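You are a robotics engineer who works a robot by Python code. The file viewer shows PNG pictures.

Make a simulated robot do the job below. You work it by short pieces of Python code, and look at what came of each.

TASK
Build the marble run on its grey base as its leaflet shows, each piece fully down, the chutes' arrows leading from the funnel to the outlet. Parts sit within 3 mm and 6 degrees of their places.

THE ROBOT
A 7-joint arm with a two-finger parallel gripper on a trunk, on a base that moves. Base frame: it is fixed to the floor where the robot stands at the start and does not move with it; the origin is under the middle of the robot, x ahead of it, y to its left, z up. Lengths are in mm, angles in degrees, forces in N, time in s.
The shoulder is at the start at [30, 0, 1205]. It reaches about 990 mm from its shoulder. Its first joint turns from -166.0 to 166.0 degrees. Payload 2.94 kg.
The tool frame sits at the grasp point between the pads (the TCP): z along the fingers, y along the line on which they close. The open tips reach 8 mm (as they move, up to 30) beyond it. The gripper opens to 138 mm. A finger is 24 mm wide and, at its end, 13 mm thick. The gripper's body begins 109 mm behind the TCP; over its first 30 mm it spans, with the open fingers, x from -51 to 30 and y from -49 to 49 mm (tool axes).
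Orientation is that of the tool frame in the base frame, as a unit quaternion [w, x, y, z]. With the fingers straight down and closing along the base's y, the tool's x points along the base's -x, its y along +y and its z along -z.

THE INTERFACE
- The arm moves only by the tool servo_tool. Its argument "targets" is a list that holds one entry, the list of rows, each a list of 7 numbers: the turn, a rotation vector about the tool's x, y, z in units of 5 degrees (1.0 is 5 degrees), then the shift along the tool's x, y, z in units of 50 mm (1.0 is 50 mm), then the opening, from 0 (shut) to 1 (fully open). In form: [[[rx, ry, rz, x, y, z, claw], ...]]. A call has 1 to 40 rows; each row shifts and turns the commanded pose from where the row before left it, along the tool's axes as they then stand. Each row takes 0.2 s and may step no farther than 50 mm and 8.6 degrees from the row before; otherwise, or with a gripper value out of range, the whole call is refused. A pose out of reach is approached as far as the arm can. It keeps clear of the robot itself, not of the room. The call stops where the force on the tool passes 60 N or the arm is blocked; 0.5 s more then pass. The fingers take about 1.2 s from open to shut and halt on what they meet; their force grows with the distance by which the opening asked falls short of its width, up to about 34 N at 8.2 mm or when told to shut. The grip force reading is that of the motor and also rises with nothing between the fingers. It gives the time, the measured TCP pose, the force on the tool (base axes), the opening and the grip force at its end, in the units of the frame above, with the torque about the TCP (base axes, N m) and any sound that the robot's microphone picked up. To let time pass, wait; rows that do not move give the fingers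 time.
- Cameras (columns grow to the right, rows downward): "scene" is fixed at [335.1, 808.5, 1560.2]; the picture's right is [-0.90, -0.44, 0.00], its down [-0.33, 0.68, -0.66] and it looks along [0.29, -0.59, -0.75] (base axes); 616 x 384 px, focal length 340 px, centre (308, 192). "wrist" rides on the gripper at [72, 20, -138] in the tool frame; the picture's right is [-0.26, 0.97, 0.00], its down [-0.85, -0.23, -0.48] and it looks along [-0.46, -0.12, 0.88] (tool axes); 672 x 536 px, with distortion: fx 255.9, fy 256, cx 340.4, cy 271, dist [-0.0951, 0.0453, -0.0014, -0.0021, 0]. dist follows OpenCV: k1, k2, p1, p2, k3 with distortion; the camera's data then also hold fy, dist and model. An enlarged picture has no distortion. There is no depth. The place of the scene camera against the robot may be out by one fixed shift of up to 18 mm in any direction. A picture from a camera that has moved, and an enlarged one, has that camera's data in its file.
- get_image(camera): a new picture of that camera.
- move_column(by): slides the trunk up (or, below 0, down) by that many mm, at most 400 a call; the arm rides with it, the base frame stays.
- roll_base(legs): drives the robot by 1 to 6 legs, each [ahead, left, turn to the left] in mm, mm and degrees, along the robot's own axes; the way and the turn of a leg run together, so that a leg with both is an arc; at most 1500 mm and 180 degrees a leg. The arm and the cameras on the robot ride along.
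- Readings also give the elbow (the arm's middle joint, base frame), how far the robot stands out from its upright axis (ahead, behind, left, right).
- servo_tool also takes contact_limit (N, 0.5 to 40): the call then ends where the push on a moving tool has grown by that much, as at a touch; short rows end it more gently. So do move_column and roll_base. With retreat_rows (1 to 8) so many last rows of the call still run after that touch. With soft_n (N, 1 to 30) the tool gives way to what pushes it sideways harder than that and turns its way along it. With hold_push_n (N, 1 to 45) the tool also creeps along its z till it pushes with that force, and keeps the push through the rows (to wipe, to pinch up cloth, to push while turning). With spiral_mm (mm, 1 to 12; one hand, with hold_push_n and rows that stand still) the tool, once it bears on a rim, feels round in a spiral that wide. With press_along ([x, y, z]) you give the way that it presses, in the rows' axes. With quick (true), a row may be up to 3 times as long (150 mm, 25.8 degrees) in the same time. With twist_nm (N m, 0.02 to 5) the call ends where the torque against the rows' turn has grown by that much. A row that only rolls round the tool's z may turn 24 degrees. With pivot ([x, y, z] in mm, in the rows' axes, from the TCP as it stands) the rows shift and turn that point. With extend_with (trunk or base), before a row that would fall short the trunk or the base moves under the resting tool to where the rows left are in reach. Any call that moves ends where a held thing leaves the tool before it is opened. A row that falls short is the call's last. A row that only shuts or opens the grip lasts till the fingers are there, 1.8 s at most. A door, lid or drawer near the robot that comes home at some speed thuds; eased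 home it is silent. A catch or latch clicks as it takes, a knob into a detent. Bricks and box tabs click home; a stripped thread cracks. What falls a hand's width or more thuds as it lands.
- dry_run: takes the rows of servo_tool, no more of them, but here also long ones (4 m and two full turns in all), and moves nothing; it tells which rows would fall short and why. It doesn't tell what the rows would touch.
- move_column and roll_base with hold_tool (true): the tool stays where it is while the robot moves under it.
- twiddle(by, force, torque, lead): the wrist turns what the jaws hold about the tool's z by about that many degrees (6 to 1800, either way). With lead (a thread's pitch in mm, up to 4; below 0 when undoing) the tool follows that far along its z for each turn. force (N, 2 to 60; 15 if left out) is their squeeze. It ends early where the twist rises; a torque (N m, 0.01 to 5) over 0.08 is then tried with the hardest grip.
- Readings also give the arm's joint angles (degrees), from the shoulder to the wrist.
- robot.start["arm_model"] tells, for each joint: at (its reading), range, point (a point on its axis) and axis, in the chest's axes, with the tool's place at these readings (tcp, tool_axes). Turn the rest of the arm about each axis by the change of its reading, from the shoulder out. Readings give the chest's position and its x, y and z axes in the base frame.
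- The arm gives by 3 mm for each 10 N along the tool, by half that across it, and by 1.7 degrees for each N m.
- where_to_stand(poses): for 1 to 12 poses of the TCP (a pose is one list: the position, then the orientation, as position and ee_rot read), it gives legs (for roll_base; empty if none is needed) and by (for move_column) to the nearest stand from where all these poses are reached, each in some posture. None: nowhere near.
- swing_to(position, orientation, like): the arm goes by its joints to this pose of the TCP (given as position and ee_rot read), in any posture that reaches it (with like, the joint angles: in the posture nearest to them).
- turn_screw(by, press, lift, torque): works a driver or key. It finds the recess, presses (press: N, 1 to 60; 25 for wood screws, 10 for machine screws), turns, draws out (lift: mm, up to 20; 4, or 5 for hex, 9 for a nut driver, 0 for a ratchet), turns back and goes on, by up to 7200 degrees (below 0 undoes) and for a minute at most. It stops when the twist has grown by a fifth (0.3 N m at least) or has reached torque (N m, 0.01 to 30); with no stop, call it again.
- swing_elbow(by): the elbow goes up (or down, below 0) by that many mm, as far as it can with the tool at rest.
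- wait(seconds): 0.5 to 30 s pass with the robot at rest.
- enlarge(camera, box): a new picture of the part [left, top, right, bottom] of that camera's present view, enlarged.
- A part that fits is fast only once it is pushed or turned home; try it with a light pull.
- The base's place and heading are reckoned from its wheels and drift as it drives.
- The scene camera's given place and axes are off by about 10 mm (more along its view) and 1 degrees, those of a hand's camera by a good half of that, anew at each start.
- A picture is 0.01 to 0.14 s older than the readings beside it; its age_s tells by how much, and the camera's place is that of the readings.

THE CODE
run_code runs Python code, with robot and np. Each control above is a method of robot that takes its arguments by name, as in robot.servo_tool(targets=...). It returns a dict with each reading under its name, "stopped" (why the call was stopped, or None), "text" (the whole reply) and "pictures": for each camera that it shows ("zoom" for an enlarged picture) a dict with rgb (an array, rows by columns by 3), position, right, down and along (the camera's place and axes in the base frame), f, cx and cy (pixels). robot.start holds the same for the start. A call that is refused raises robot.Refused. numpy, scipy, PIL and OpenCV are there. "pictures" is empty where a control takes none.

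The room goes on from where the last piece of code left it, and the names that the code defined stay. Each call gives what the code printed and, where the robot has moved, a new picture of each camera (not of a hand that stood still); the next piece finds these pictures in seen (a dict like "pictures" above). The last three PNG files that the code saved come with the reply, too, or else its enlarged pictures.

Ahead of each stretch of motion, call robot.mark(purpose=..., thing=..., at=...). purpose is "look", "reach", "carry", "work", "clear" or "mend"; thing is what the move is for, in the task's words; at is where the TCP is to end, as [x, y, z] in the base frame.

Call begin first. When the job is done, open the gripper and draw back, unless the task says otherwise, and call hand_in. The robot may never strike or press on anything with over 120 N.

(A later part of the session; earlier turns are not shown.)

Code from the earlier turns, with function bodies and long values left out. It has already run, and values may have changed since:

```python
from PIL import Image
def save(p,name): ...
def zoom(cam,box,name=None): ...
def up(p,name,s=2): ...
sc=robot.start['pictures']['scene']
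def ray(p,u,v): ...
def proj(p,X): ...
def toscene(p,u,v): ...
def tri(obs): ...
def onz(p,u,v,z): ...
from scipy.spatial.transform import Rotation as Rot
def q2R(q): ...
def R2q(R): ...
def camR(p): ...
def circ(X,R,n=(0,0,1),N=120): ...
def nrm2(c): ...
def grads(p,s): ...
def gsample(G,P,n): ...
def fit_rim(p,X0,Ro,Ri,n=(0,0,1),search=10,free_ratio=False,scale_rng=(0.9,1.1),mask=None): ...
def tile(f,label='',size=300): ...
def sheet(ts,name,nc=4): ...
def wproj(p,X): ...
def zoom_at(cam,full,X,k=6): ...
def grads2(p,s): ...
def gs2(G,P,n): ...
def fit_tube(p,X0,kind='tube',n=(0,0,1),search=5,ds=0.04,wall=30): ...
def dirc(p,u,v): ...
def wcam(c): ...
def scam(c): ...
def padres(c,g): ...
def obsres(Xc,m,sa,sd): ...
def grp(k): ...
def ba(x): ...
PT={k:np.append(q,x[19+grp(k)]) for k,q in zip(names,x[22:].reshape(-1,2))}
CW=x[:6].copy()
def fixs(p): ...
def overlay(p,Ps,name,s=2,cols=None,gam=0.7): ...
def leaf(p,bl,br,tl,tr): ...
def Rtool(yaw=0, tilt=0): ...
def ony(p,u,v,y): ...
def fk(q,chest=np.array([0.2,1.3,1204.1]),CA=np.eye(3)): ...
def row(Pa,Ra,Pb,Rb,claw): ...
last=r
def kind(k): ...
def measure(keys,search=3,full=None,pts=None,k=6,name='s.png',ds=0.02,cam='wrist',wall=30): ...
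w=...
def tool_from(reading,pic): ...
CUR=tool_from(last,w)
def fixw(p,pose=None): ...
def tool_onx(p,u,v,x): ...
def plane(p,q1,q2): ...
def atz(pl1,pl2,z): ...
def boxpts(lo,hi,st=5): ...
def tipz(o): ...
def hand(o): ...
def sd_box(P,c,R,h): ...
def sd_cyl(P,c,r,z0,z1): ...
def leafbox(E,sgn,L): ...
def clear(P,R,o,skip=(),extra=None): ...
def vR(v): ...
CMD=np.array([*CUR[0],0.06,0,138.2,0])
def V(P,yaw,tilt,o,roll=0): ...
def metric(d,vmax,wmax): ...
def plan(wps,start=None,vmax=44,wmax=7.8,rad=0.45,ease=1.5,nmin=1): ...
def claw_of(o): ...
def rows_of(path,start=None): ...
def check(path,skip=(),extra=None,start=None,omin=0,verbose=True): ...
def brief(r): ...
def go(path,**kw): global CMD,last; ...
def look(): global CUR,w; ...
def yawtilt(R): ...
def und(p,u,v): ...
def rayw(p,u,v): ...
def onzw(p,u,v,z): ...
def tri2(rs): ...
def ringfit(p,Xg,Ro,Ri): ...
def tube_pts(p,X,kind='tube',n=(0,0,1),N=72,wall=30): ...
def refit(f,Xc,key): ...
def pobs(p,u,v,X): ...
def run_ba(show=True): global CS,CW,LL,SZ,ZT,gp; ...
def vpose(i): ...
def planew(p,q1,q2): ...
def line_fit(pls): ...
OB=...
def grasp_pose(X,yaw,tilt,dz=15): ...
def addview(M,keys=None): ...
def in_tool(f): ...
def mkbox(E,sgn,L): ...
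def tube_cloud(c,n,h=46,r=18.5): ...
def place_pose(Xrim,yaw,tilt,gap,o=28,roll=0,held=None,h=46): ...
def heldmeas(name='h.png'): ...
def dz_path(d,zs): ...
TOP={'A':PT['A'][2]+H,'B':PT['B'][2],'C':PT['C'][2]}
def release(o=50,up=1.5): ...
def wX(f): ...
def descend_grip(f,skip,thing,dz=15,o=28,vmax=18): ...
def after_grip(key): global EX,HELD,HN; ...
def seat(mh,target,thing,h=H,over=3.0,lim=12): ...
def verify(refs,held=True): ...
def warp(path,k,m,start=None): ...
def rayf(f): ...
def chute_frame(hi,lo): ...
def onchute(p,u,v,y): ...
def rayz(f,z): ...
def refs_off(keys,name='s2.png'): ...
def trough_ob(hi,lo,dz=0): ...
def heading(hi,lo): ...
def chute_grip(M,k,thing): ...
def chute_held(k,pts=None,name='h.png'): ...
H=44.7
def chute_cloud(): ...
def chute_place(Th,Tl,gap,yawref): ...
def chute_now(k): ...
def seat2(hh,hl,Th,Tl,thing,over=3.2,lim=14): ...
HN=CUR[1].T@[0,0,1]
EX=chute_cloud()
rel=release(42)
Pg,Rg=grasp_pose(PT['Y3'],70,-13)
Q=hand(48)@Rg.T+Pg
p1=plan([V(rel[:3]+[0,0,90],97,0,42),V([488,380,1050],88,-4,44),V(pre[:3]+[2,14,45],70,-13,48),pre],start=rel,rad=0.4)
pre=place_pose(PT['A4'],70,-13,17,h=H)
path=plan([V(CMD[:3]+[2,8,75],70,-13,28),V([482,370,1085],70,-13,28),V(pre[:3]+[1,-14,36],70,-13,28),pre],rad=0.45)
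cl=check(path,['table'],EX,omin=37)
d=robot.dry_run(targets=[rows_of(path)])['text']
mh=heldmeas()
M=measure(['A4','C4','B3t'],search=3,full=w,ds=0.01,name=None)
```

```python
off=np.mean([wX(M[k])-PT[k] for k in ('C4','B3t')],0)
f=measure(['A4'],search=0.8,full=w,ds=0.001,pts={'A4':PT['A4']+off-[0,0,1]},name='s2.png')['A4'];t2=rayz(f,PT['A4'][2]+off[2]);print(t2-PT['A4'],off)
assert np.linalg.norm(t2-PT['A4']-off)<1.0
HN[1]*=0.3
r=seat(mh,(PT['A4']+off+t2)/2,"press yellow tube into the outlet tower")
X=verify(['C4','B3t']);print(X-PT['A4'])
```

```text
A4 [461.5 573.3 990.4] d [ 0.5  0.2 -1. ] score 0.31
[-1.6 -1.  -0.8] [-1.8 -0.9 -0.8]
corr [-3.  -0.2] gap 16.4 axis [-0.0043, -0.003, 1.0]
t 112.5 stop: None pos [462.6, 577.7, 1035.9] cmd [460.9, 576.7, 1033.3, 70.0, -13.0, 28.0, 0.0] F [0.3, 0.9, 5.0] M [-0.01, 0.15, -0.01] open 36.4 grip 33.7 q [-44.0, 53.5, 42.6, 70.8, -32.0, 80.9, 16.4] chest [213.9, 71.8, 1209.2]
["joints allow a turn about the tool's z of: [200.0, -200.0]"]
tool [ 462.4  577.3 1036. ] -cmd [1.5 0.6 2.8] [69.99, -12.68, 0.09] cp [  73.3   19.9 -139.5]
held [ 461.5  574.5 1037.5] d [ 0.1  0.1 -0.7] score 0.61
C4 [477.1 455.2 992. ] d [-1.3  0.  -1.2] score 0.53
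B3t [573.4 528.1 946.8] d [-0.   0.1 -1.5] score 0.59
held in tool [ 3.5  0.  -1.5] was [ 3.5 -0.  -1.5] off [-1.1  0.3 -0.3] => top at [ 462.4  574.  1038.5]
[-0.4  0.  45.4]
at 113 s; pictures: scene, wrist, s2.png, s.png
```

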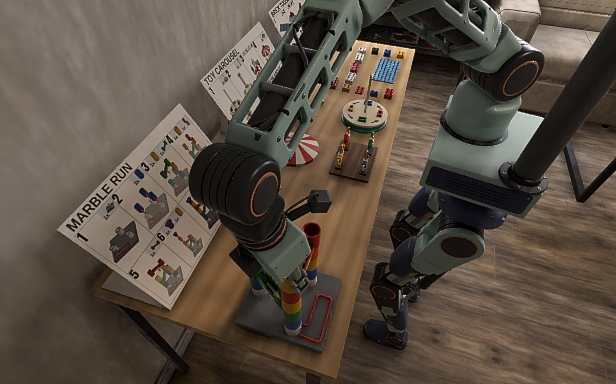

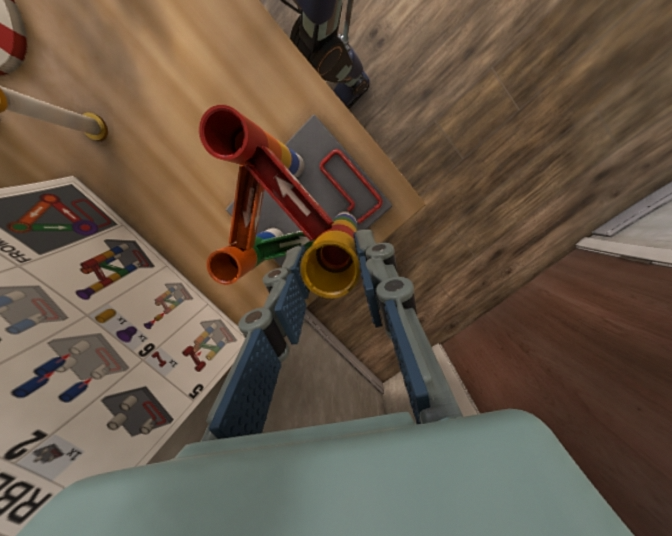

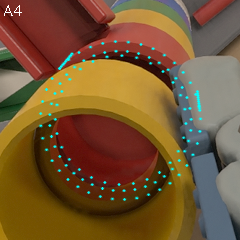

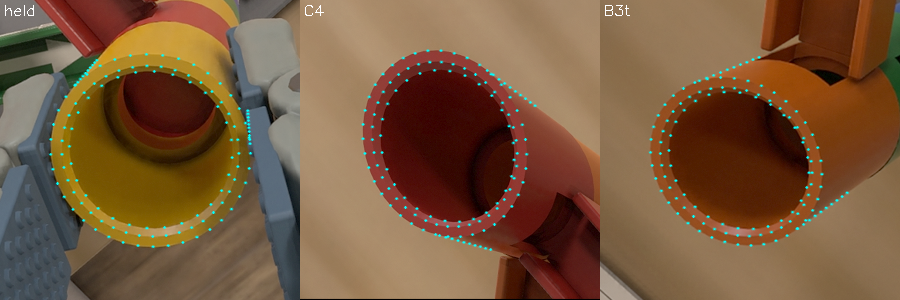

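```python
TOP['A']+=45.2;PT['A5']=PT['A4']+[0,0,45]
Pg=PT['F']+[0,0,11];pre=V(Pg+[0,0,34],62,0,72);rel=release(50)
Q=hand(72)@Rtool(62,0).T+Pg;print({k:round(float(f(Q).min()),1) for k,f in OB.items() if f(Q).min()<70})
p1=plan([V(rel[:3]+[0,0,78],70,-13,50),V([600,330,1085],67,-8,58),V(pre[:3]+[-8,22,70],62,0,72),pre],start=rel,rad=0.4,vmax=48)
path=np.vstack([rel,p1]);cl=check(path[1:],start=rel);d=robot.dry_run(targets=[rows_of(np.vstack([path,V(Pg,62,0,72)]))])['text'];print(d)
assert cl[0]>=3 and d.startswith('every')
robot.mark(purpose="clear",thing="yellow tube on the outlet tower",at=(rel[:3]+[0,0,70]).round().tolist())
go(path[:1])
robot.mark(purpose="reach",thing="funnel",at=Pg.round().tolist())
go(path[1:]);look()
M=measure(['F'],search=4,full=w,ds=0.03,k=4.5)
Ms=measure(['A5','C4','B3t'],search=3,cam='scene',name='s2.png',ds=0.001)
for k,f in Ms.items(): print(k,tri2([rayf(f),(PT[k],np.array([0,0,1.]))]),PT[k])
print(wX(M['F'])-PT['F'],in_tool(M['F']))
z=zoom('scene',[230,235,336,345]);up(z,'z.png')
```

```text
{'leafC': 34.5, 'roof': 30.7, 'table': 27.0, 'F': 7.0}
20 rows; clearance [(4, 'A'), (6, 'A'), (26, 'A'), (41, 'A'), (71, 'A'), (72, 'C'), (82, 'C'), (109, 'C'), (145, 'C'), (147, 'spool'), (131, 'spool'), (124, 'spool'), (124, 'spool'), (123, 'horses'), (117, 'horses'), (106, 'roof'), (99, 'roof'), (71, 'F'), (32, 'F'), (19, 'F')]
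every row is in reach
t 113.7 stop: None pos [462.3, 577.7, 1036.0] cmd [460.9, 576.7, 1033.3, 70.0, -13.0, 50.0, 0.0] F [0.2, -0.3, -0.2] M [0.05, 0.02, -0.05] open 50.4 grip 0.0 q [-44.0, 53.4, 42.5, 70.9, -32.0, 80.9, 16.5] chest [214.0, 72.0, 1209.2]
['mean force: [0.12, -0.02, 0.17]', "joints allow a turn about the tool's z of: [200.0, -200.0]"]
t 118.3 stop: None pos [766.1, -119.5, 850.1] cmd [766.1, -117.8, 849.5, 62.0, 0.0, 72.0, 0.0] F [0.1, -0.7, 0.2] M [-0.01, 0.0, -0.01] open 71.7 grip 0.1 q [39.8, 60.7, 29.5, 86.7, -38.7, 43.3, -55.9] chest [213.9, 72.0, 1209.6]
["joints allow a turn about the tool's z of: [290.0, -130.0]"]
tool [ 766.  -119.6  850. ] -cmd [-0.1 -1.8  0.5] [61.97, 0.14, -0.13] cp [  72.6   19.8 -139.2]
F [ 765.8 -119.6  805.4] d [-0.2 -1.8  0.9] score 0.50
A5 [ 463.1  572.8 1035.9] d [ 0.3 -1.2 -2.2] score 0.68
C4 [478.9 452.2 989.1] d [ 0.6 -3.  -4.1] score 0.68
B3t [575.5 525.6 944.2] d [ 2.  -2.4 -4.1] score 0.68
A5 (array([ 462.7,  573.9, 1038.1]), [np.float64(0.2), np.float64(0.2)]) [ 462.8  574.  1038.2]
C4 (array([478. , 455.1, 993.4]), [np.float64(0.3), np.float64(0.3)]) [478.3 455.2 993.2]
B3t (array([573.4, 528. , 949.2]), [np.float64(0.0), np.float64(0.0)]) [573.5 528.  948.3]
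[-0.5 -2.1  1.8] [ 0.5  0.2 43.7]
at 118 s; pictures: scene, wrist, s.png, s2.png, z.png
```

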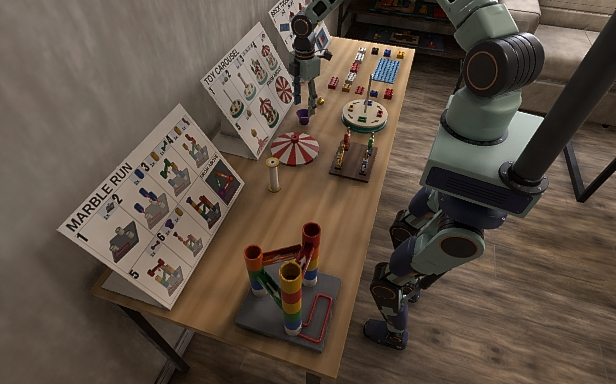

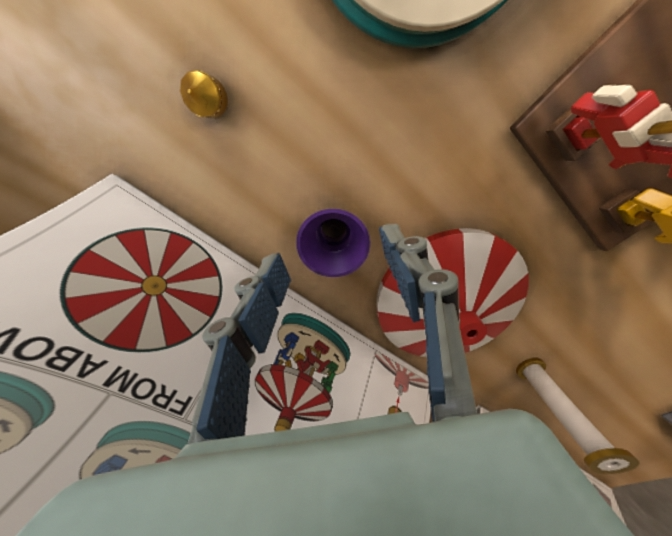

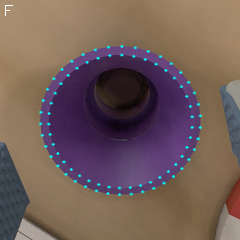

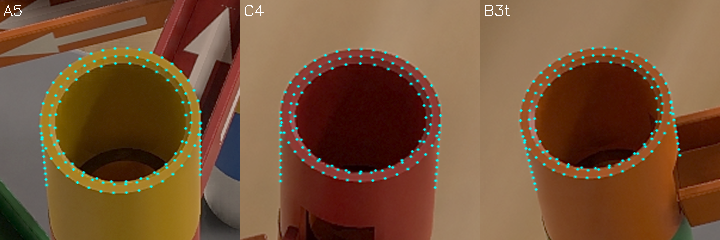

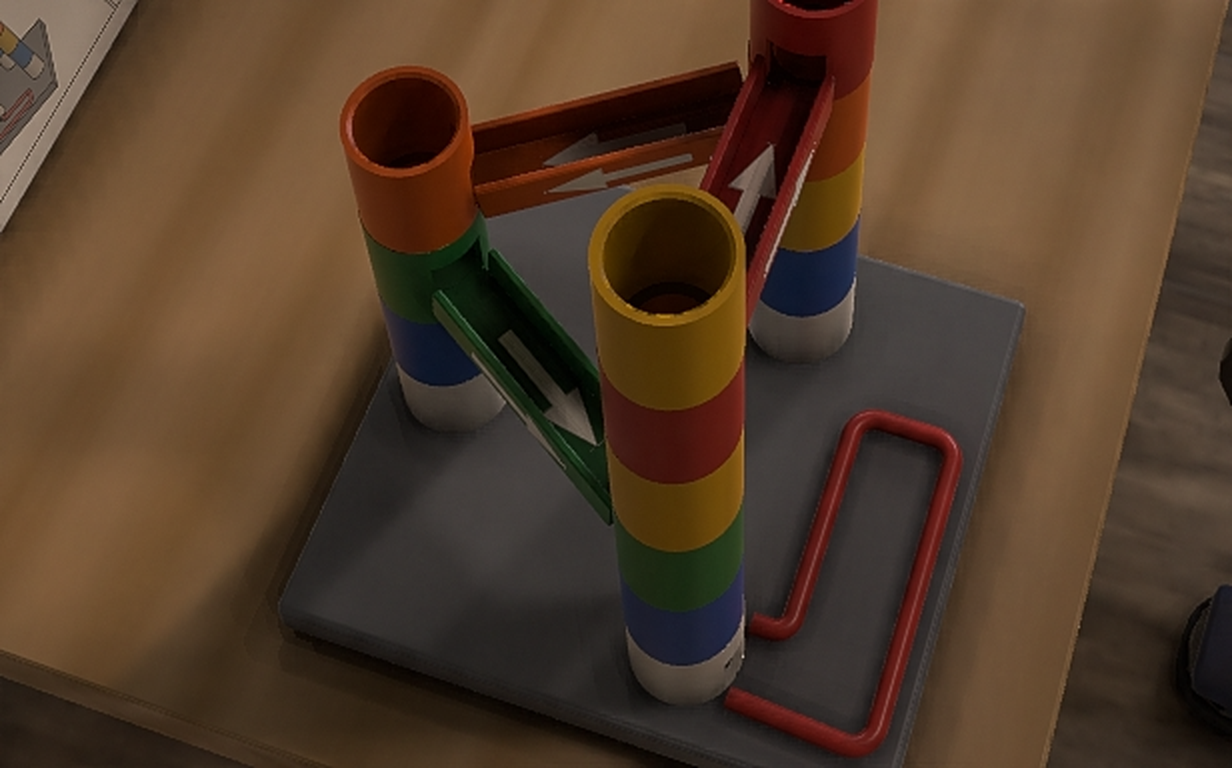

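```python
X=rayz(M['F'],804.5);print(X);FS=np.linalg.norm(X-M['F']['p']['position'])/np.linalg.norm(M['F']['Xc']);print(FS,28.6*FS)
Pg=X+[0,0,11];g=CMD.copy();g[:3]+=Pg-CUR[0];g[5]=68
path=plan([g],vmax=15);check(path,['F']);gc=g.copy();gc[5]=51
robot.mark(purpose="reach",thing="funnel",at=Pg.round().tolist())
go(np.vstack([path,gc]));look()
mf=measure(['F'],search=3,full=w,ds=0.02,k=4.5)['F']
def f_in_tool(f):
    cp,cR=wcam(CW);return cp+cR@(f['Xc']*FS)
HELD=f_in_tool(mf);HN=CUR[1].T@[0,0,1];print(HELD,CUR[0]+CUR[1]@HELD)
z=zoom('scene',[280,85,340,135]);zs_=fixs(z);Xf=PT['F']
overlay(zs_,[circ(Xf,28.8,N=40),circ(Xf-[0,0,37],18.5,N=40),circ(Xf-[0,0,44],14.7,N=40)],'o1.png')
```

```text
[ 766.1 -119.3  804.5]
1.005049628045705 28.744419362107166
4 rows; clearance [(50, 'leafC'), (42, 'roof'), (31, 'table'), (26, 'table')]
t 120.4 stop: None pos [766.6, -119.3, 813.7] cmd [766.2, -117.5, 815.0, 62.0, 0.0, 51.0, 0.0] F [0.1, -0.9, -0.7] M [0.01, -0.02, -0.03] open 56.4 grip 17.0 q [38.4, 64.7, 27.6, 84.8, -39.8, 40.8, -55.3] chest [214.0, 72.0, 1209.6]
["joints allow a turn about the tool's z of: [290.0, -130.0]"]
tool [ 766.  -118.9  814.3] -cmd [-0.2 -1.4 -0.7] [62.02, 0.0, -0.2] cp [  72.    21.2 -140.5]
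F [ 765.6 -119.4  804.9] d [-0.5 -1.7  0.4] score 0.45
[ 0.3 -0.  10.1] [ 765.8 -119.2  804.2]
at 120 s; pictures: scene, wrist, s.png, o1.png
```

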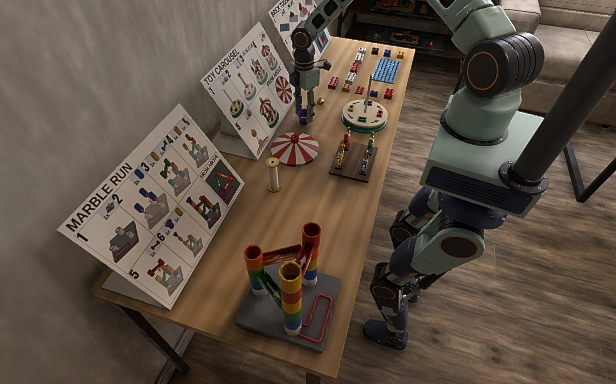

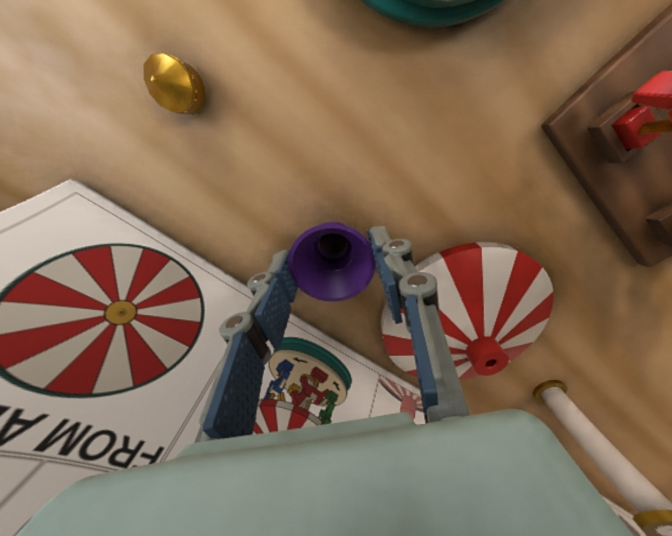

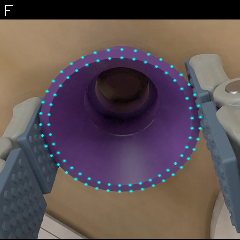

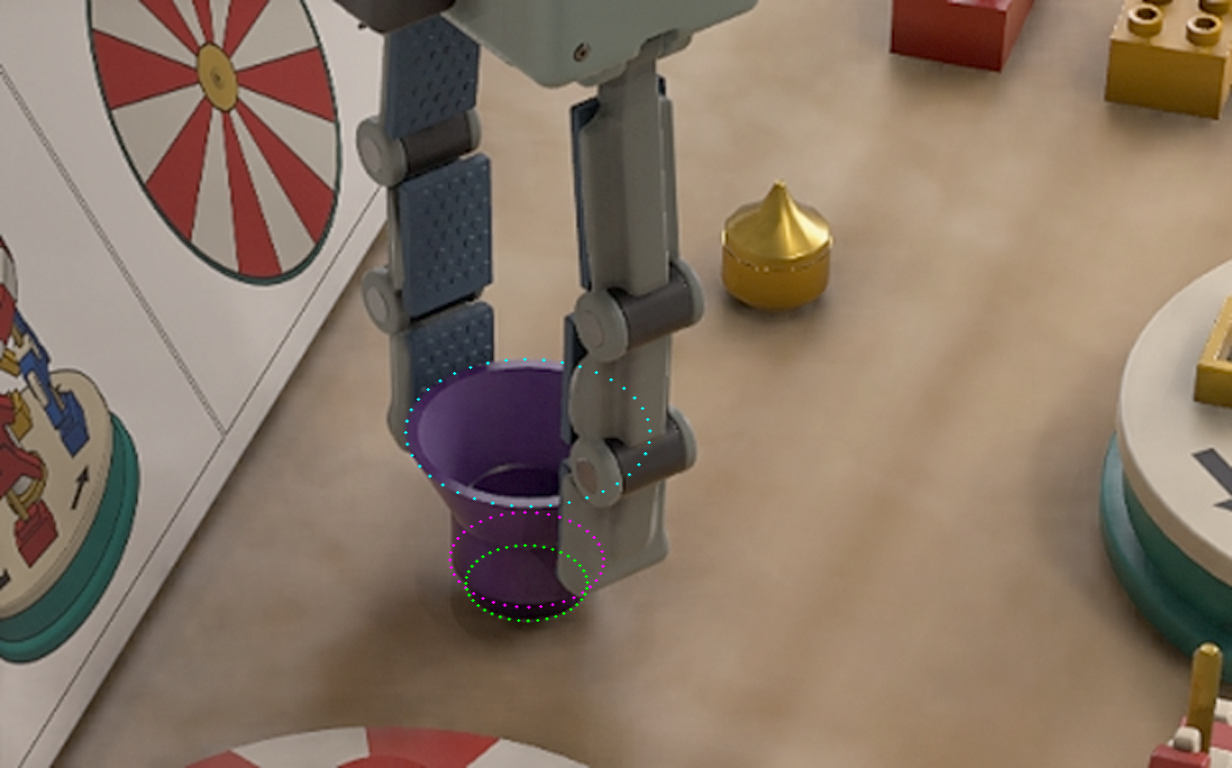

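```python
OB.pop('F');HF=36.5;HN=np.array([0,0.001,-1.0])
EX=np.vstack([circ(HELD,29,HN,30),tube_cloud(HELD,HN,37)])
pre=place_pose(PT['A5'],68,0,17,o=51,h=HF)
path=plan([V(CMD[:3]+[-6,6,110],62,0,51),V([560,380,1135],66,0,51),V(pre[:3]+[6,-14,36],68,0,51),pre],rad=0.45,vmax=44);cl=check(path,['table'],EX,omin=57);d=robot.dry_run(targets=[rows_of(path)])['text'];print(d)
assert cl[0]>=8 and d.startswith('every')
robot.mark(purpose="carry",thing="funnel onto the outlet tower",at=(pre[:3]-[0,0,17]).round().tolist())
go(path);look()
mf=measure(['F'],search=2,full=w,ds=0.02,k=4.5,pts={'F':CUR[0]+CUR[1]@HELD},name=None)['F'];print(f_in_tool(mf),HELD)
M=measure(['C4','B3t'],search=3,full=w,ds=0.01,name=None)
sheet([tile(mf,'held')]+[tile(f,k) for k,f in M.items()],'s.png',3)
for k,f in M.items(): print(k,wX(f)-PT[k])
off=np.mean([wX(f)-PT[k] for k,f in M.items()],0);Xf=CUR[0]+CUR[1]@f_in_tool(mf)-off;print(Xf-PT['A5'])
z=zoom('scene',[255,230,335,300]);zs_=fixs(z)
overlay(zs_,[circ(Xf,28.8,N=40),circ(Xf-[0,0,HF],18.5,N=40),circ(PT['A5'],18.5,N=40)],'o1.png')
z=zoom('wrist',[275,200,395,310]);zw_=fixw(z)
overlay(zw_,[circ(Xf+off,28.8,N=40),circ(Xf+off-[0,0,44],11.4,N=40),circ(PT['A5']+off,15.1,N=40)],'o2.png',gam=0.5)
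```

```text
22 rows; clearance [(34, 'roof'), (48, 'roof'), (68, 'roof'), (93, 'roof'), (93, 'roof'), (95, 'roof'), (109, 'roof'), (126, 'roof'), (120, 'spool'), (119, 'spool'), (126, 'spool'), (142, 'spool'), (163, 'spool'), (149, 'C'), (127, 'C'), (109, 'C'), (94, 'C'), (89, 'C'), (66, 'A'), (44, 'A'), (23, 'A'), (9, 'A')]
every row is in reach
t 125.3 stop: None pos [465.3, 572.8, 1101.6] cmd [462.9, 574.3, 1101.7, 68.0, 0.0, 51.0, 0.0] F [0.0, 0.8, 0.5] M [0.0, 0.03, 0.0] open 56.4 grip 16.0 q [-35.1, 40.3, 48.4, 84.1, -31.1, 69.7, 19.9] chest [214.0, 72.1, 1209.4]
["joints allow a turn about the tool's z of: [170.0, -210.0]"]
tool [ 465.2  572.8 1101.5] -cmd [ 2.2 -1.6 -0.2] [67.76, -0.05, 0.06] cp [  72.4   20.  -139.3]
F [ 464.8  572.1 1092.2] d [-0.2 -0.3  0.7] score 0.45
[ 0.3 -0.  10.1] [ 0.3 -0.  10.1]
C4 [477.2 454.8 991.3] d [-1.1 -0.4 -1.8] score 0.57
B3t [573.7 527.5 946.1] d [ 0.2 -0.5 -2.2] score 0.58
C4 [-1.5 -0.1 -0.6]
B3t [-0.6 -0.5 -0.8]
[ 3.3 -1.2 54. ]
at 125 s; pictures: scene, wrist, s.png, o1.png, o2.png
```

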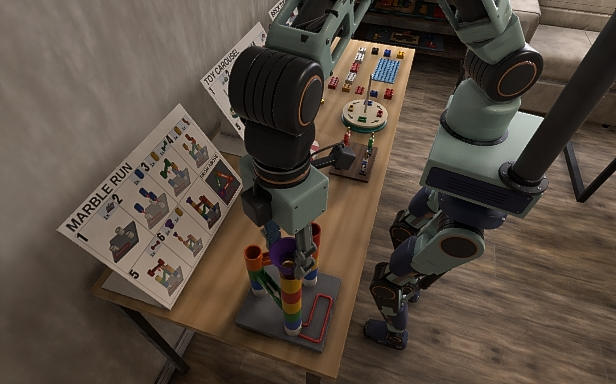

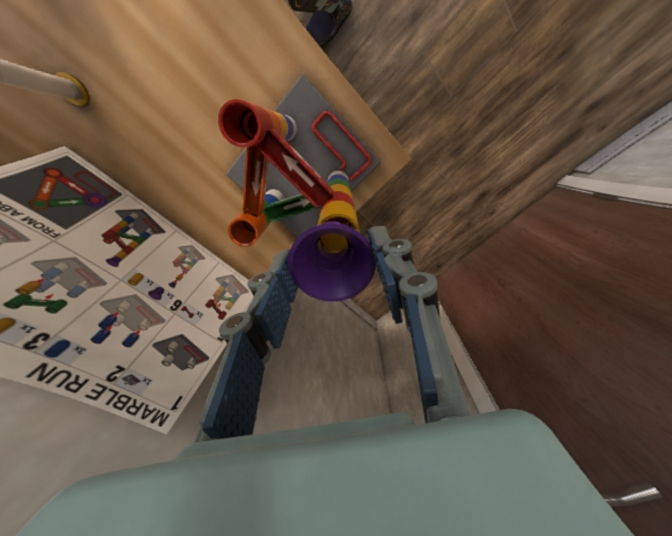

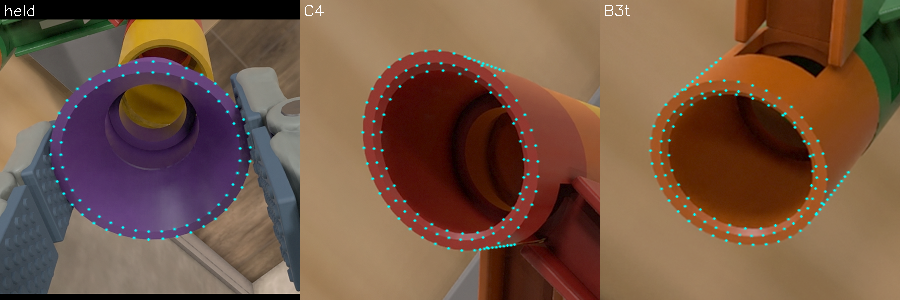

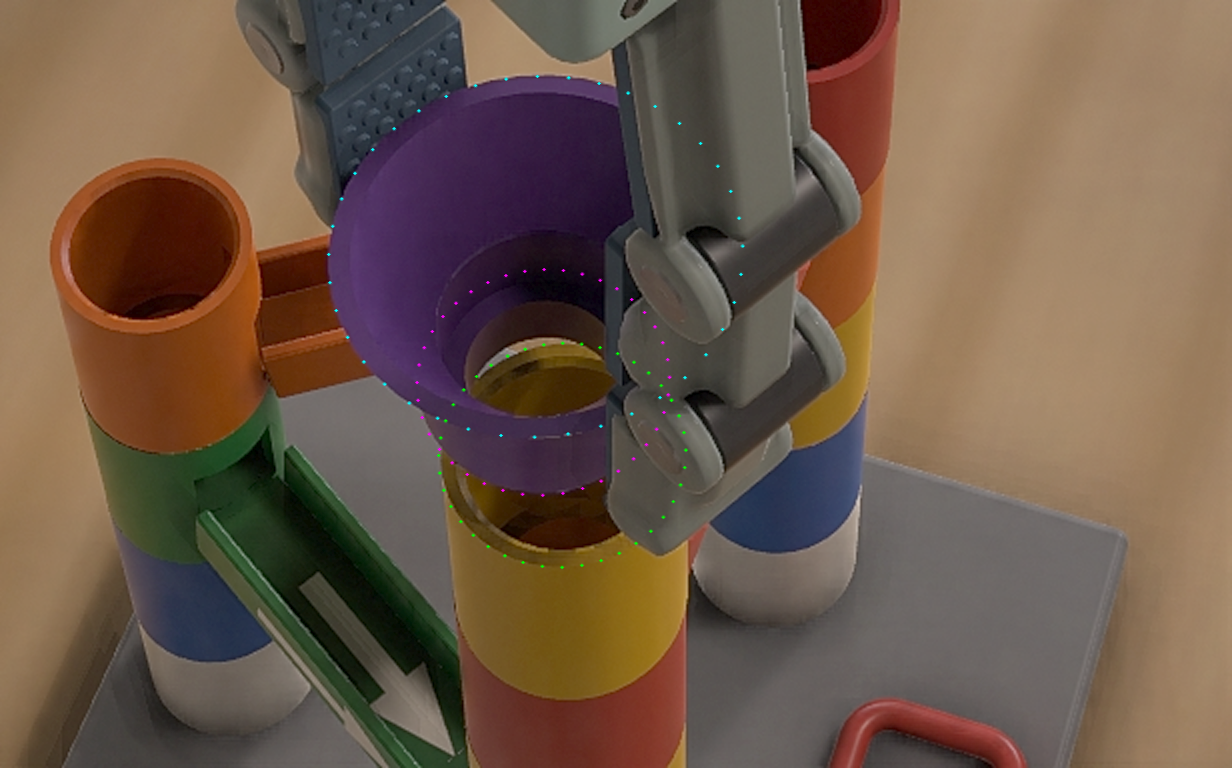

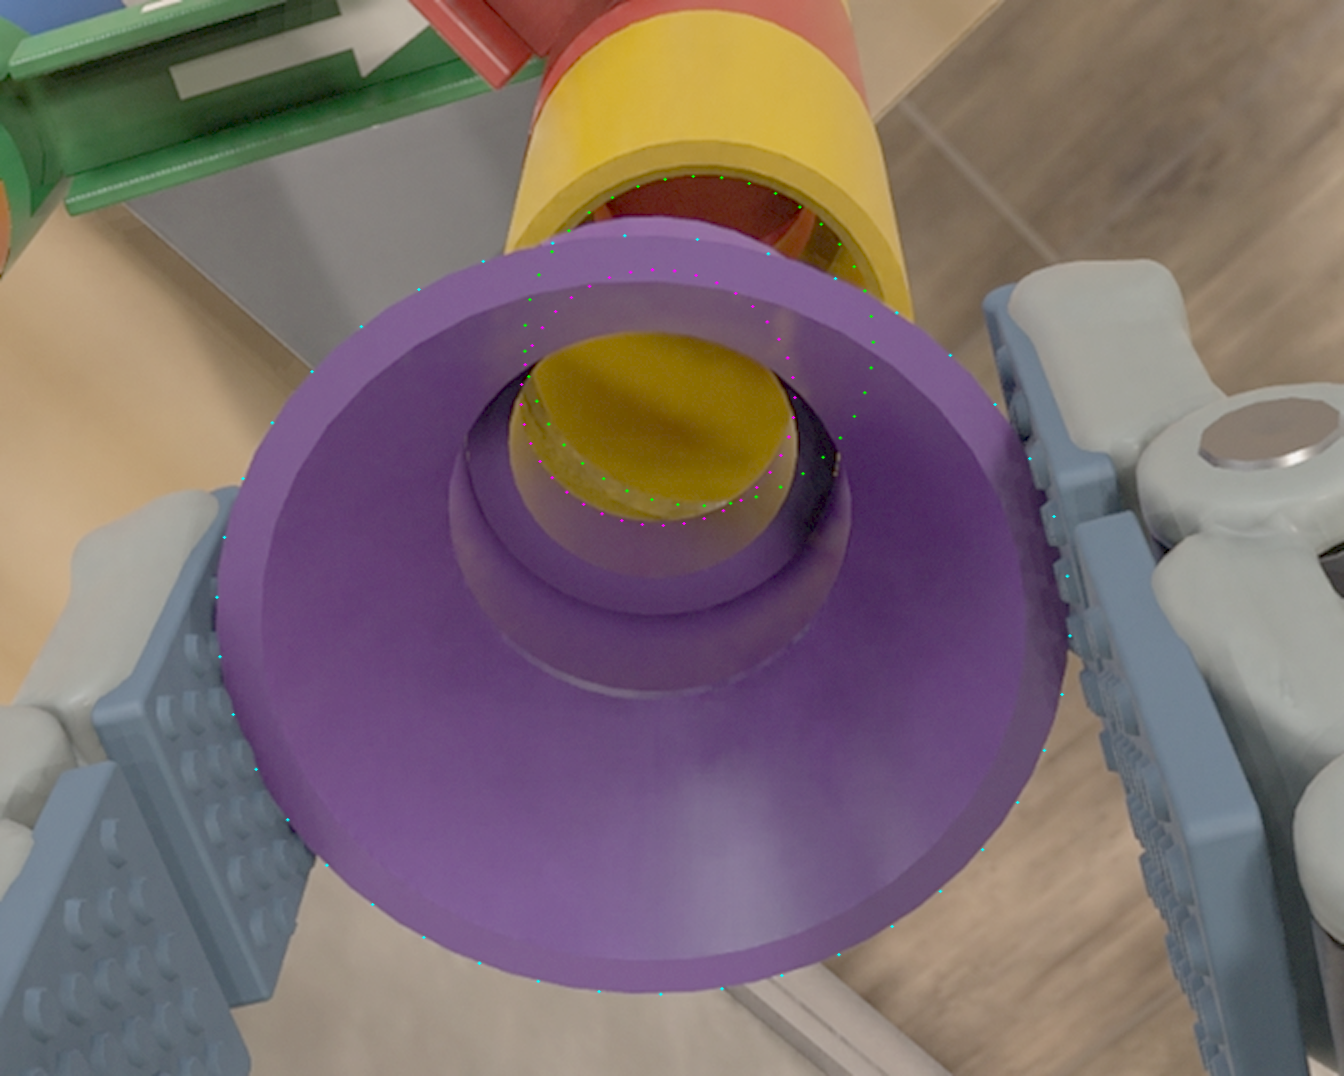

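```python
d=PT['A5']-Xf;gap=Xf[2]-PT['A5'][2]-36.2
path=dz_path(d,[(gap-9)*0.4,gap-9]+list(np.linspace(gap-9,gap+2.8,7)[1:]))
robot.mark(purpose="work",thing="press funnel into the outlet tower",at=(CMD[:3]+[d[0],d[1],-gap]).round().tolist())
go(path,contact_limit=10);look()
mf=measure(['F'],search=2,full=w,ds=0.02,k=4.5,pts={'F':CUR[0]+CUR[1]@HELD},name=None)['F'];print(f_in_tool(mf),HELD)
off,Mr=refs_off(['C4','B3t'],None);Xf=CUR[0]+CUR[1]@f_in_tool(mf)-off;print(Xf-PT['A5'])
z=zoom('scene',[255,240,335,310]);zs_=fixs(z)
overlay(zs_,[circ(Xf,28.8,N=40),circ(PT['A5'],18.5,N=40)],'o1.png')
```

```text
t 127.2 stop: None pos [459.8, 575.1, 1084.0] cmd [459.7, 575.5, 1081.2, 68.0, 0.0, 51.0, 0.0] F [1.2, -0.7, 6.7] M [-0.02, 0.05, -0.04] open 56.4 grip 16.0 q [-36.0, 41.4, 47.5, 85.3, -31.9, 67.4, 20.9] chest [213.7, 71.5, 1209.5]
["joints allow a turn about the tool's z of: [200.0, -210.0]"]
tool [ 459.7  574.8 1083.8] -cmd [ 0.  -0.8  2.7] [67.82, 0.08, -0.07] cp [  72.9   19.7 -139.1]
F [ 459.3  574.2 1074.7] d [-0.3 -0.3  0.9] score 0.45
[ 0.4 -0.   9.9] [ 0.3 -0.  10.1]
C4 [475.3 455.3 991.3] d [-3.   0.2 -1.9] score 0.55
B3t [572.1 528.1 945.8] d [-1.4  0.1 -2.4] score 0.58
ref offsets [[-3.3, 0.4, -0.7], [-2.2, 0.1, -1.1]]
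[-0.5  0.2 36.7]
at 127 s; pictures: scene, wrist, o1.png
```

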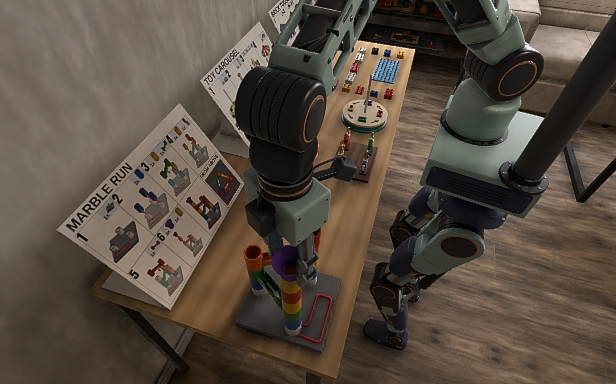

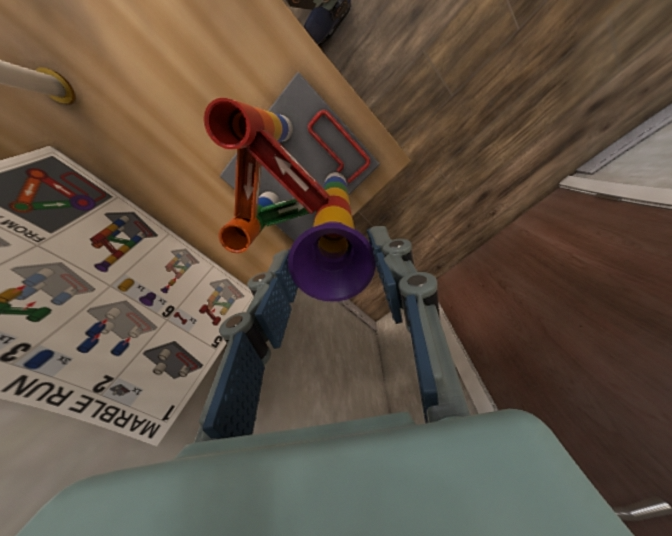

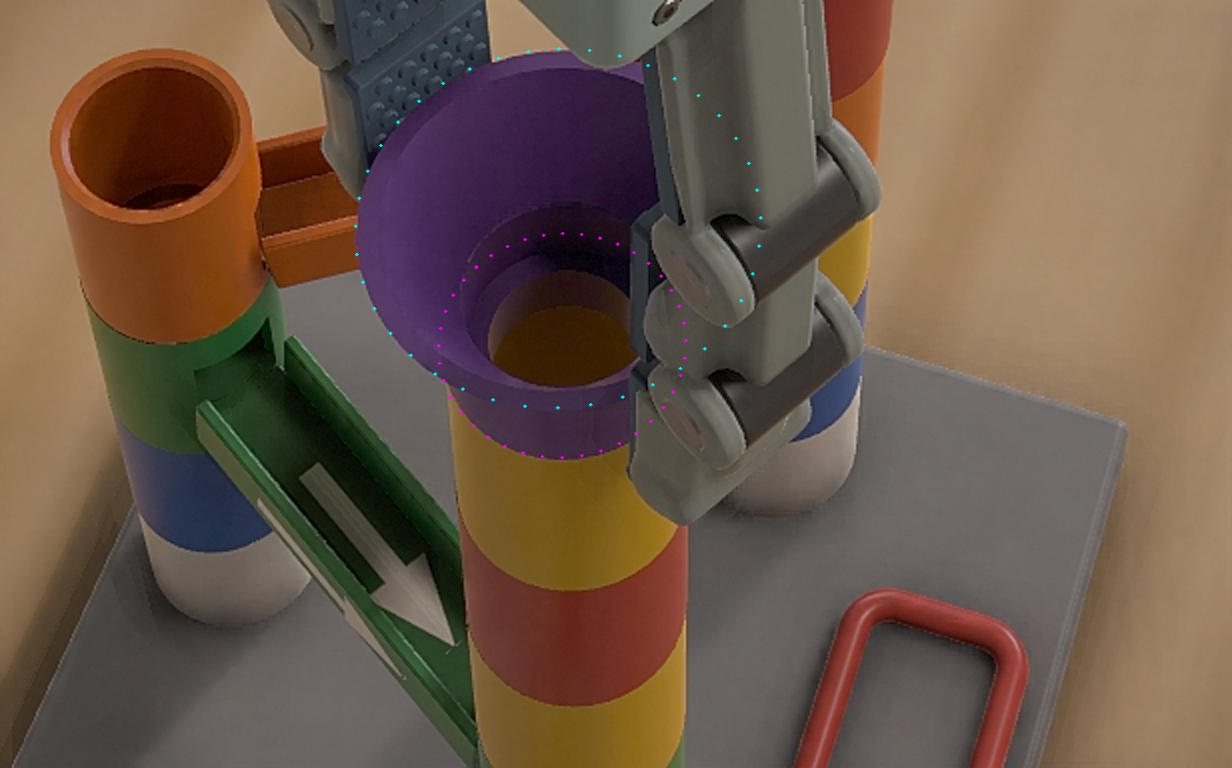

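```python
OB['F']=lambda P:sd_cyl(P,PT['A5'],29,1038,1075)
rel=release(78)
p1=plan([V(rel[:3]+[0,0,75],68,0,82),V([540,330,1140],90,12,120)],start=rel,rad=0.4)
path=np.vstack([rel,p1]);cl=check(path[1:],start=rel);d=robot.dry_run(targets=[rows_of(path)])['text'];print(d)
assert cl[0]>=5 and d.startswith('every')
robot.mark(purpose="clear",thing="finished marble run",at=[540,330,1140])
go(path);look()
PT['Ftop']=PT['A5']+[0,0,36.6]
Ms=measure(['Ftop','C4','B3t'],search=3,cam='scene',name=None,ds=0.001)
M=measure(['Ftop','C4','B3t'],search=3,full=w,name=None,ds=0.02)
for k in M: print(k,tri2([rayf(M[k]),rayf(Ms[k])]),PT[k])
z=zoom('scene',[222,215,350,355]);im=(255*(np.asarray(z['rgb'])/255.)**0.7).astype(np.uint8);Image.fromarray(im).resize((1232,768),Image.LANCZOS).save('z.png')
uv=wproj(fixw(w),[PT['Ftop'],PT['A']-[0,0,55],PT['B']-[0,0,55],PT['C']-[0,0,55],PT['C4'],PT['B3t']]);lo=uv.min(0)-35;hi=uv.max(0)+35
z=zoom('wrist',[int(max(lo[0],0)),int(max(lo[1],0)),int(min(hi[0],672)),int(min(hi[1],536))]);up(z,'z2.png')
s_now=robot.get_image(camera='scene')['pictures']['scene']
Image.fromarray(np.vstack([np.asarray(sc['rgb'])[:,40:440],np.asarray(s_now['rgb'])[:,40:440]]).reshape(2,384,400,3).transpose(1,0,2,3).reshape(384,800,3)).resize((1600,768),Image.LANCZOS).save('cmp.png')
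```

```text
9 rows; clearance [(6, 'F'), (11, 'F'), (38, 'F'), (53, 'F'), (65, 'F'), (93, 'F'), (128, 'F'), (143, 'C'), (157, 'C')]
every row is in reach
t 130.8 stop: None pos [541.4, 328.2, 1138.7] cmd [540.0, 330.0, 1140.0, 90.0, 12.0, 120.0, 0.0] F [-0.1, 0.0, -0.3] M [0.01, -0.01, -0.01] open 119.4 grip 0.0 q [40.2, 8.4, 79.0, 121.1, 1.4, 49.8, -52.6] chest [214.1, 70.6, 1208.9]
["joints allow a turn about the tool's z of: [230.0, -180.0]"]
tool [ 541.5  328.5 1139.2] -cmd [ 1.5 -1.5 -0.8] [90.01, 12.1, 0.14] cp [  71.5   19.7 -140.3]
Ftop [ 460.8  576.7 1079.1] d [-2.1  2.7  4.3] score 0.59
C4 [478.6 452.7 989.8] d [ 0.3 -2.5 -3.4] score 0.68
B3t [575.4 525.7 944.6] d [ 1.9 -2.3 -3.7] score 0.69
Ftop [ 461.7  570.9 1075.8] d [-1.2 -3.   1.1] score 0.44
C4 [476.5 456.6 991.8] d [-1.8  1.4 -1.4] score 0.55
B3t [573.  530.  946.3] d [-0.5  2.  -2. ] score 0.58
Ftop (array([ 461.6,  574.2, 1074.2]), [np.float64(0.5), np.float64(0.5)]) [ 462.8  574.  1074.8]
C4 (array([477.1, 455.1, 993.7]), [np.float64(0.4), np.float64(0.4)]) [478.3 455.2 993.2]
B3t (array([573. , 527.7, 948.8]), [np.float64(0.5), np.float64(0.5)]) [573.5 528.  948.3]
at 131 s; pictures: scene, wrist, z.png, z2.png, cmp.png
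```

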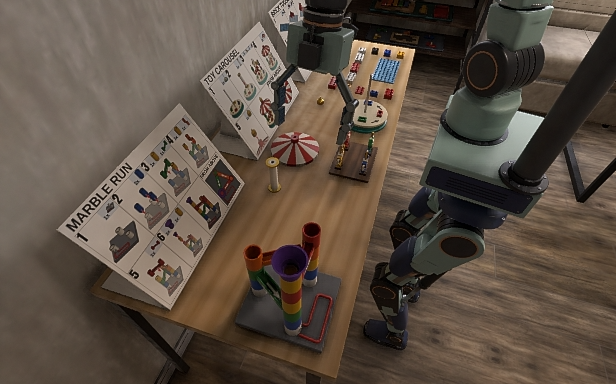

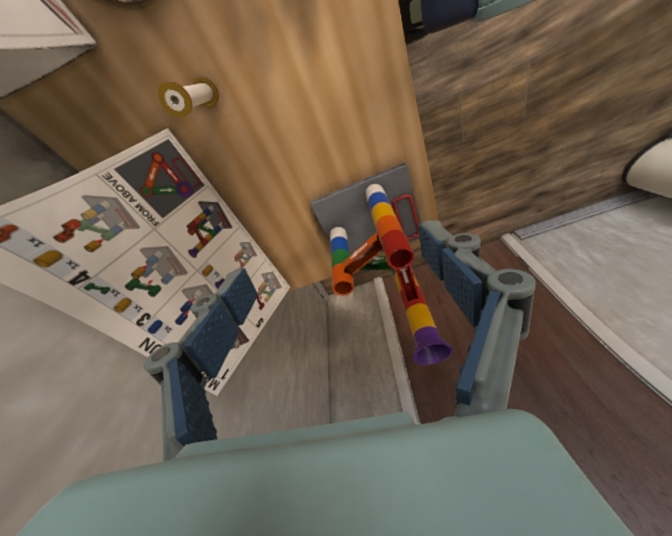

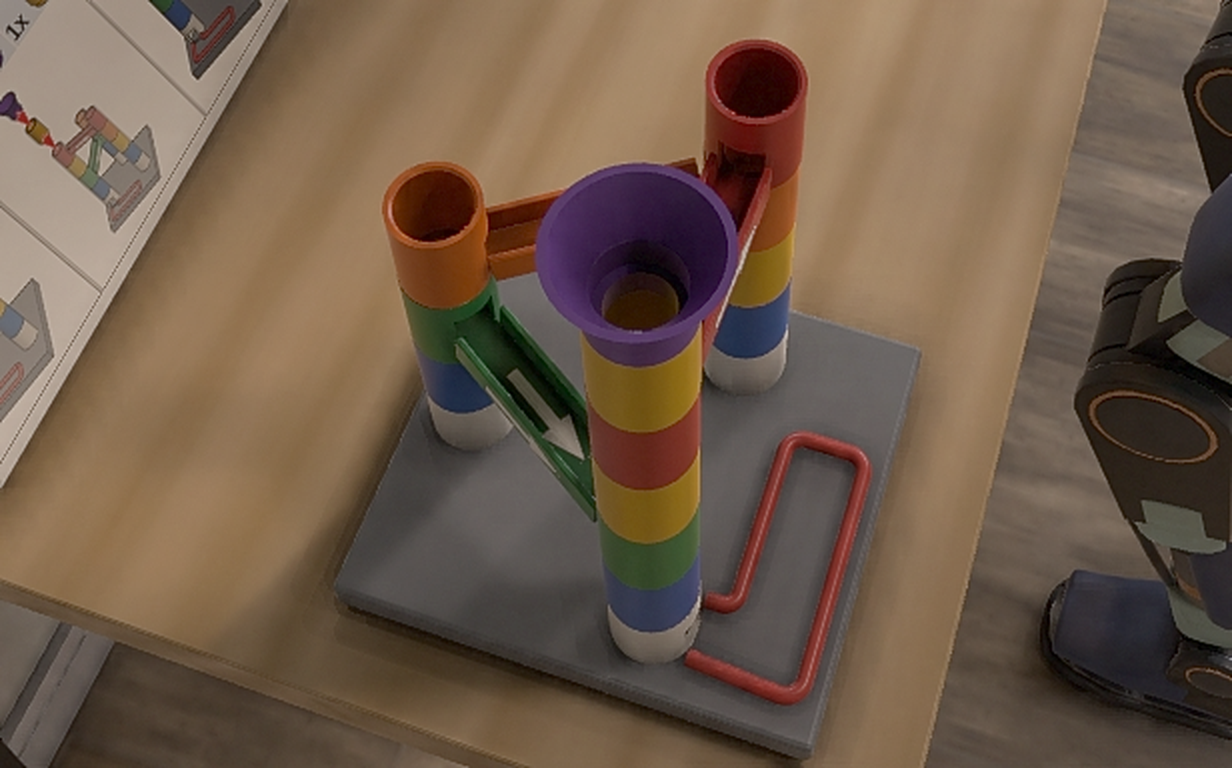

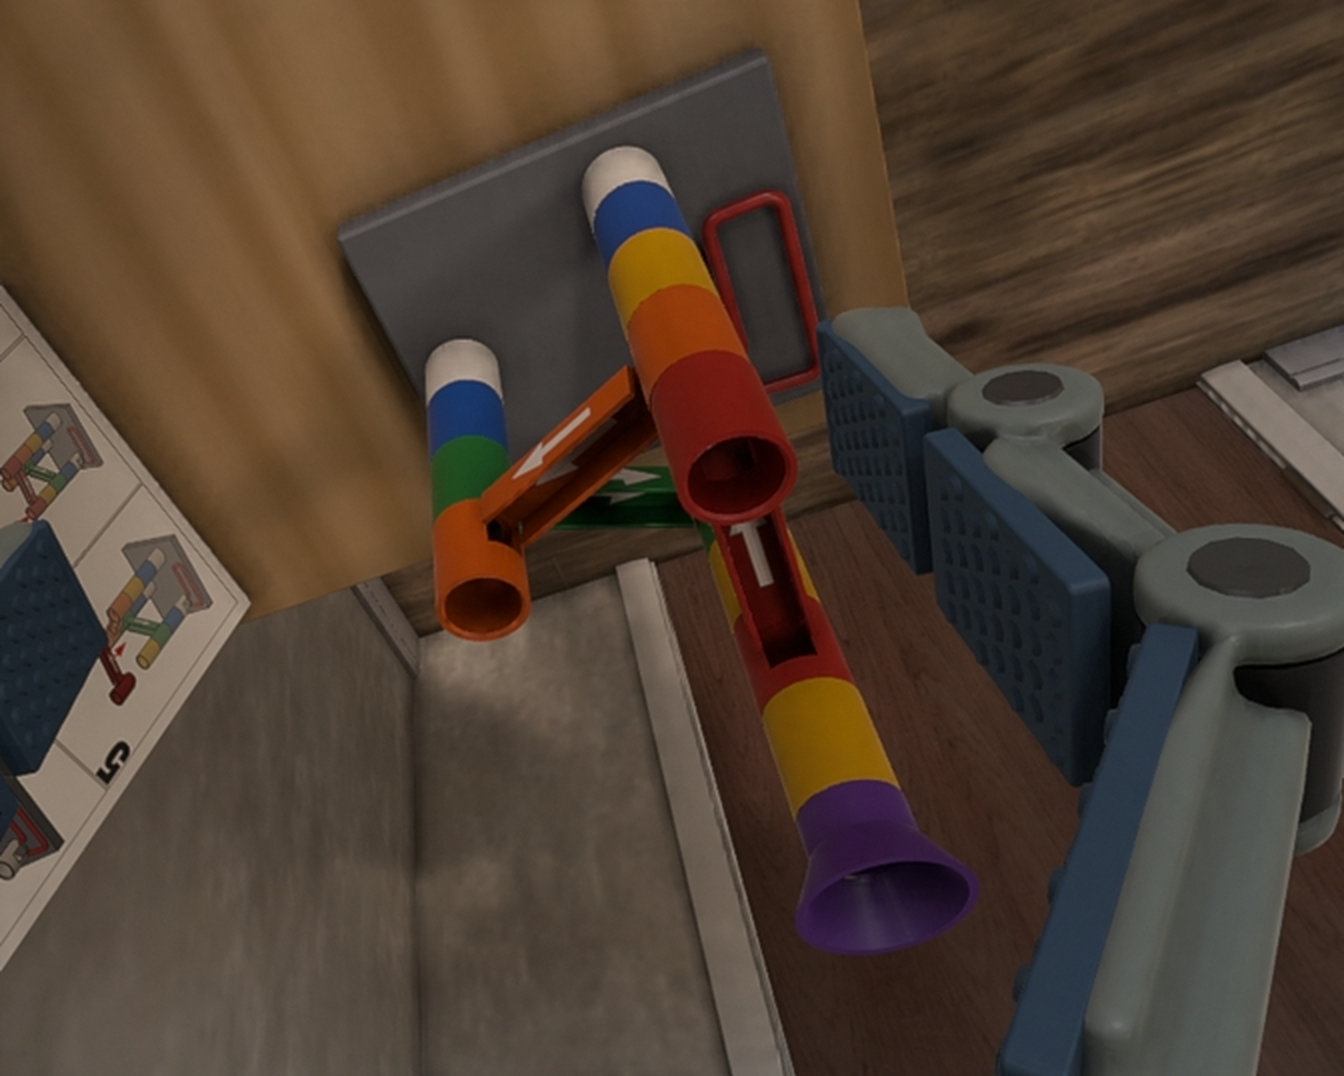

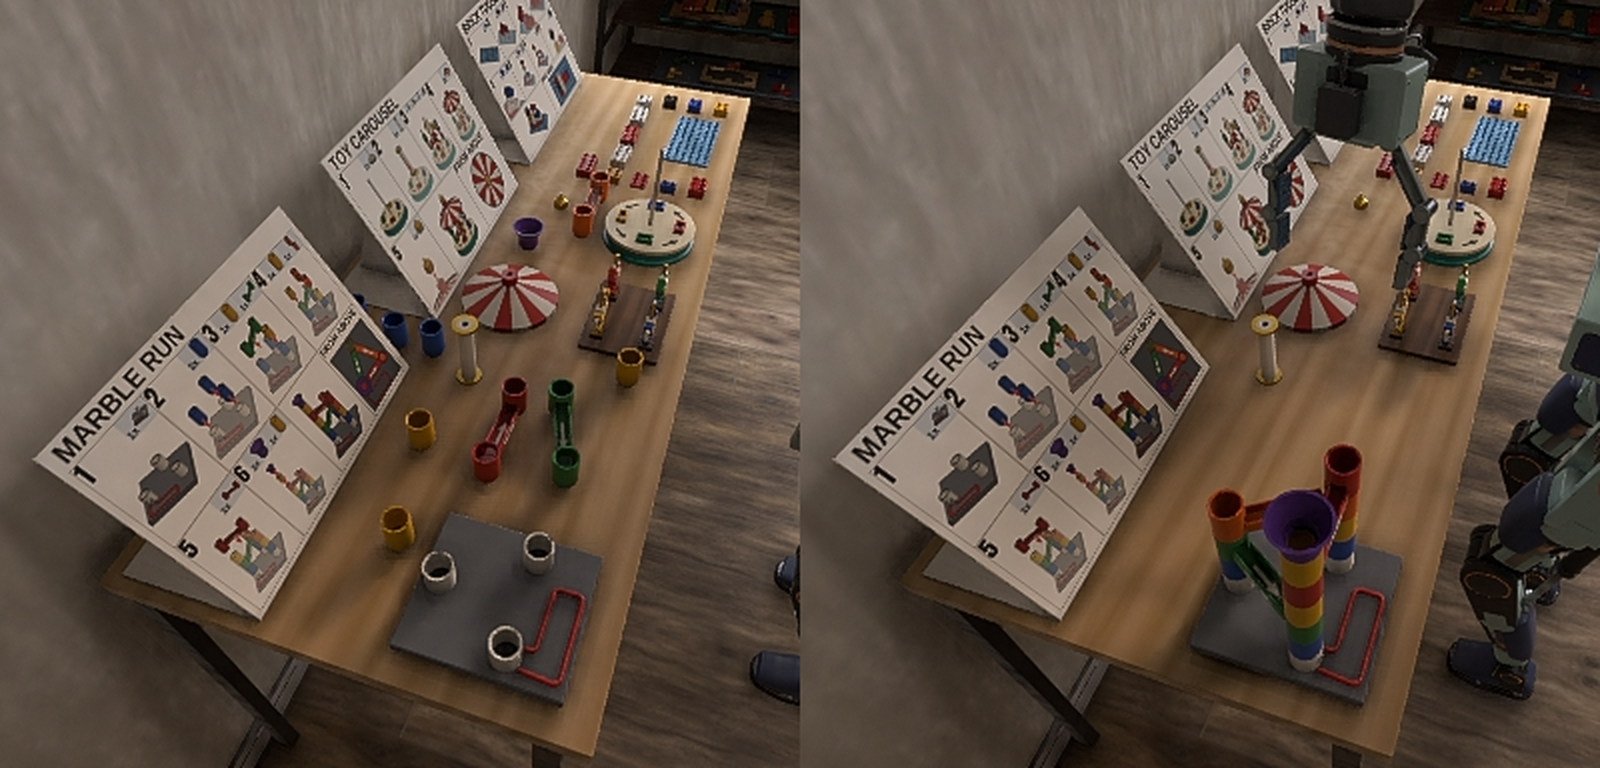

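Request:
hand_in()

```text
Handed in.
```

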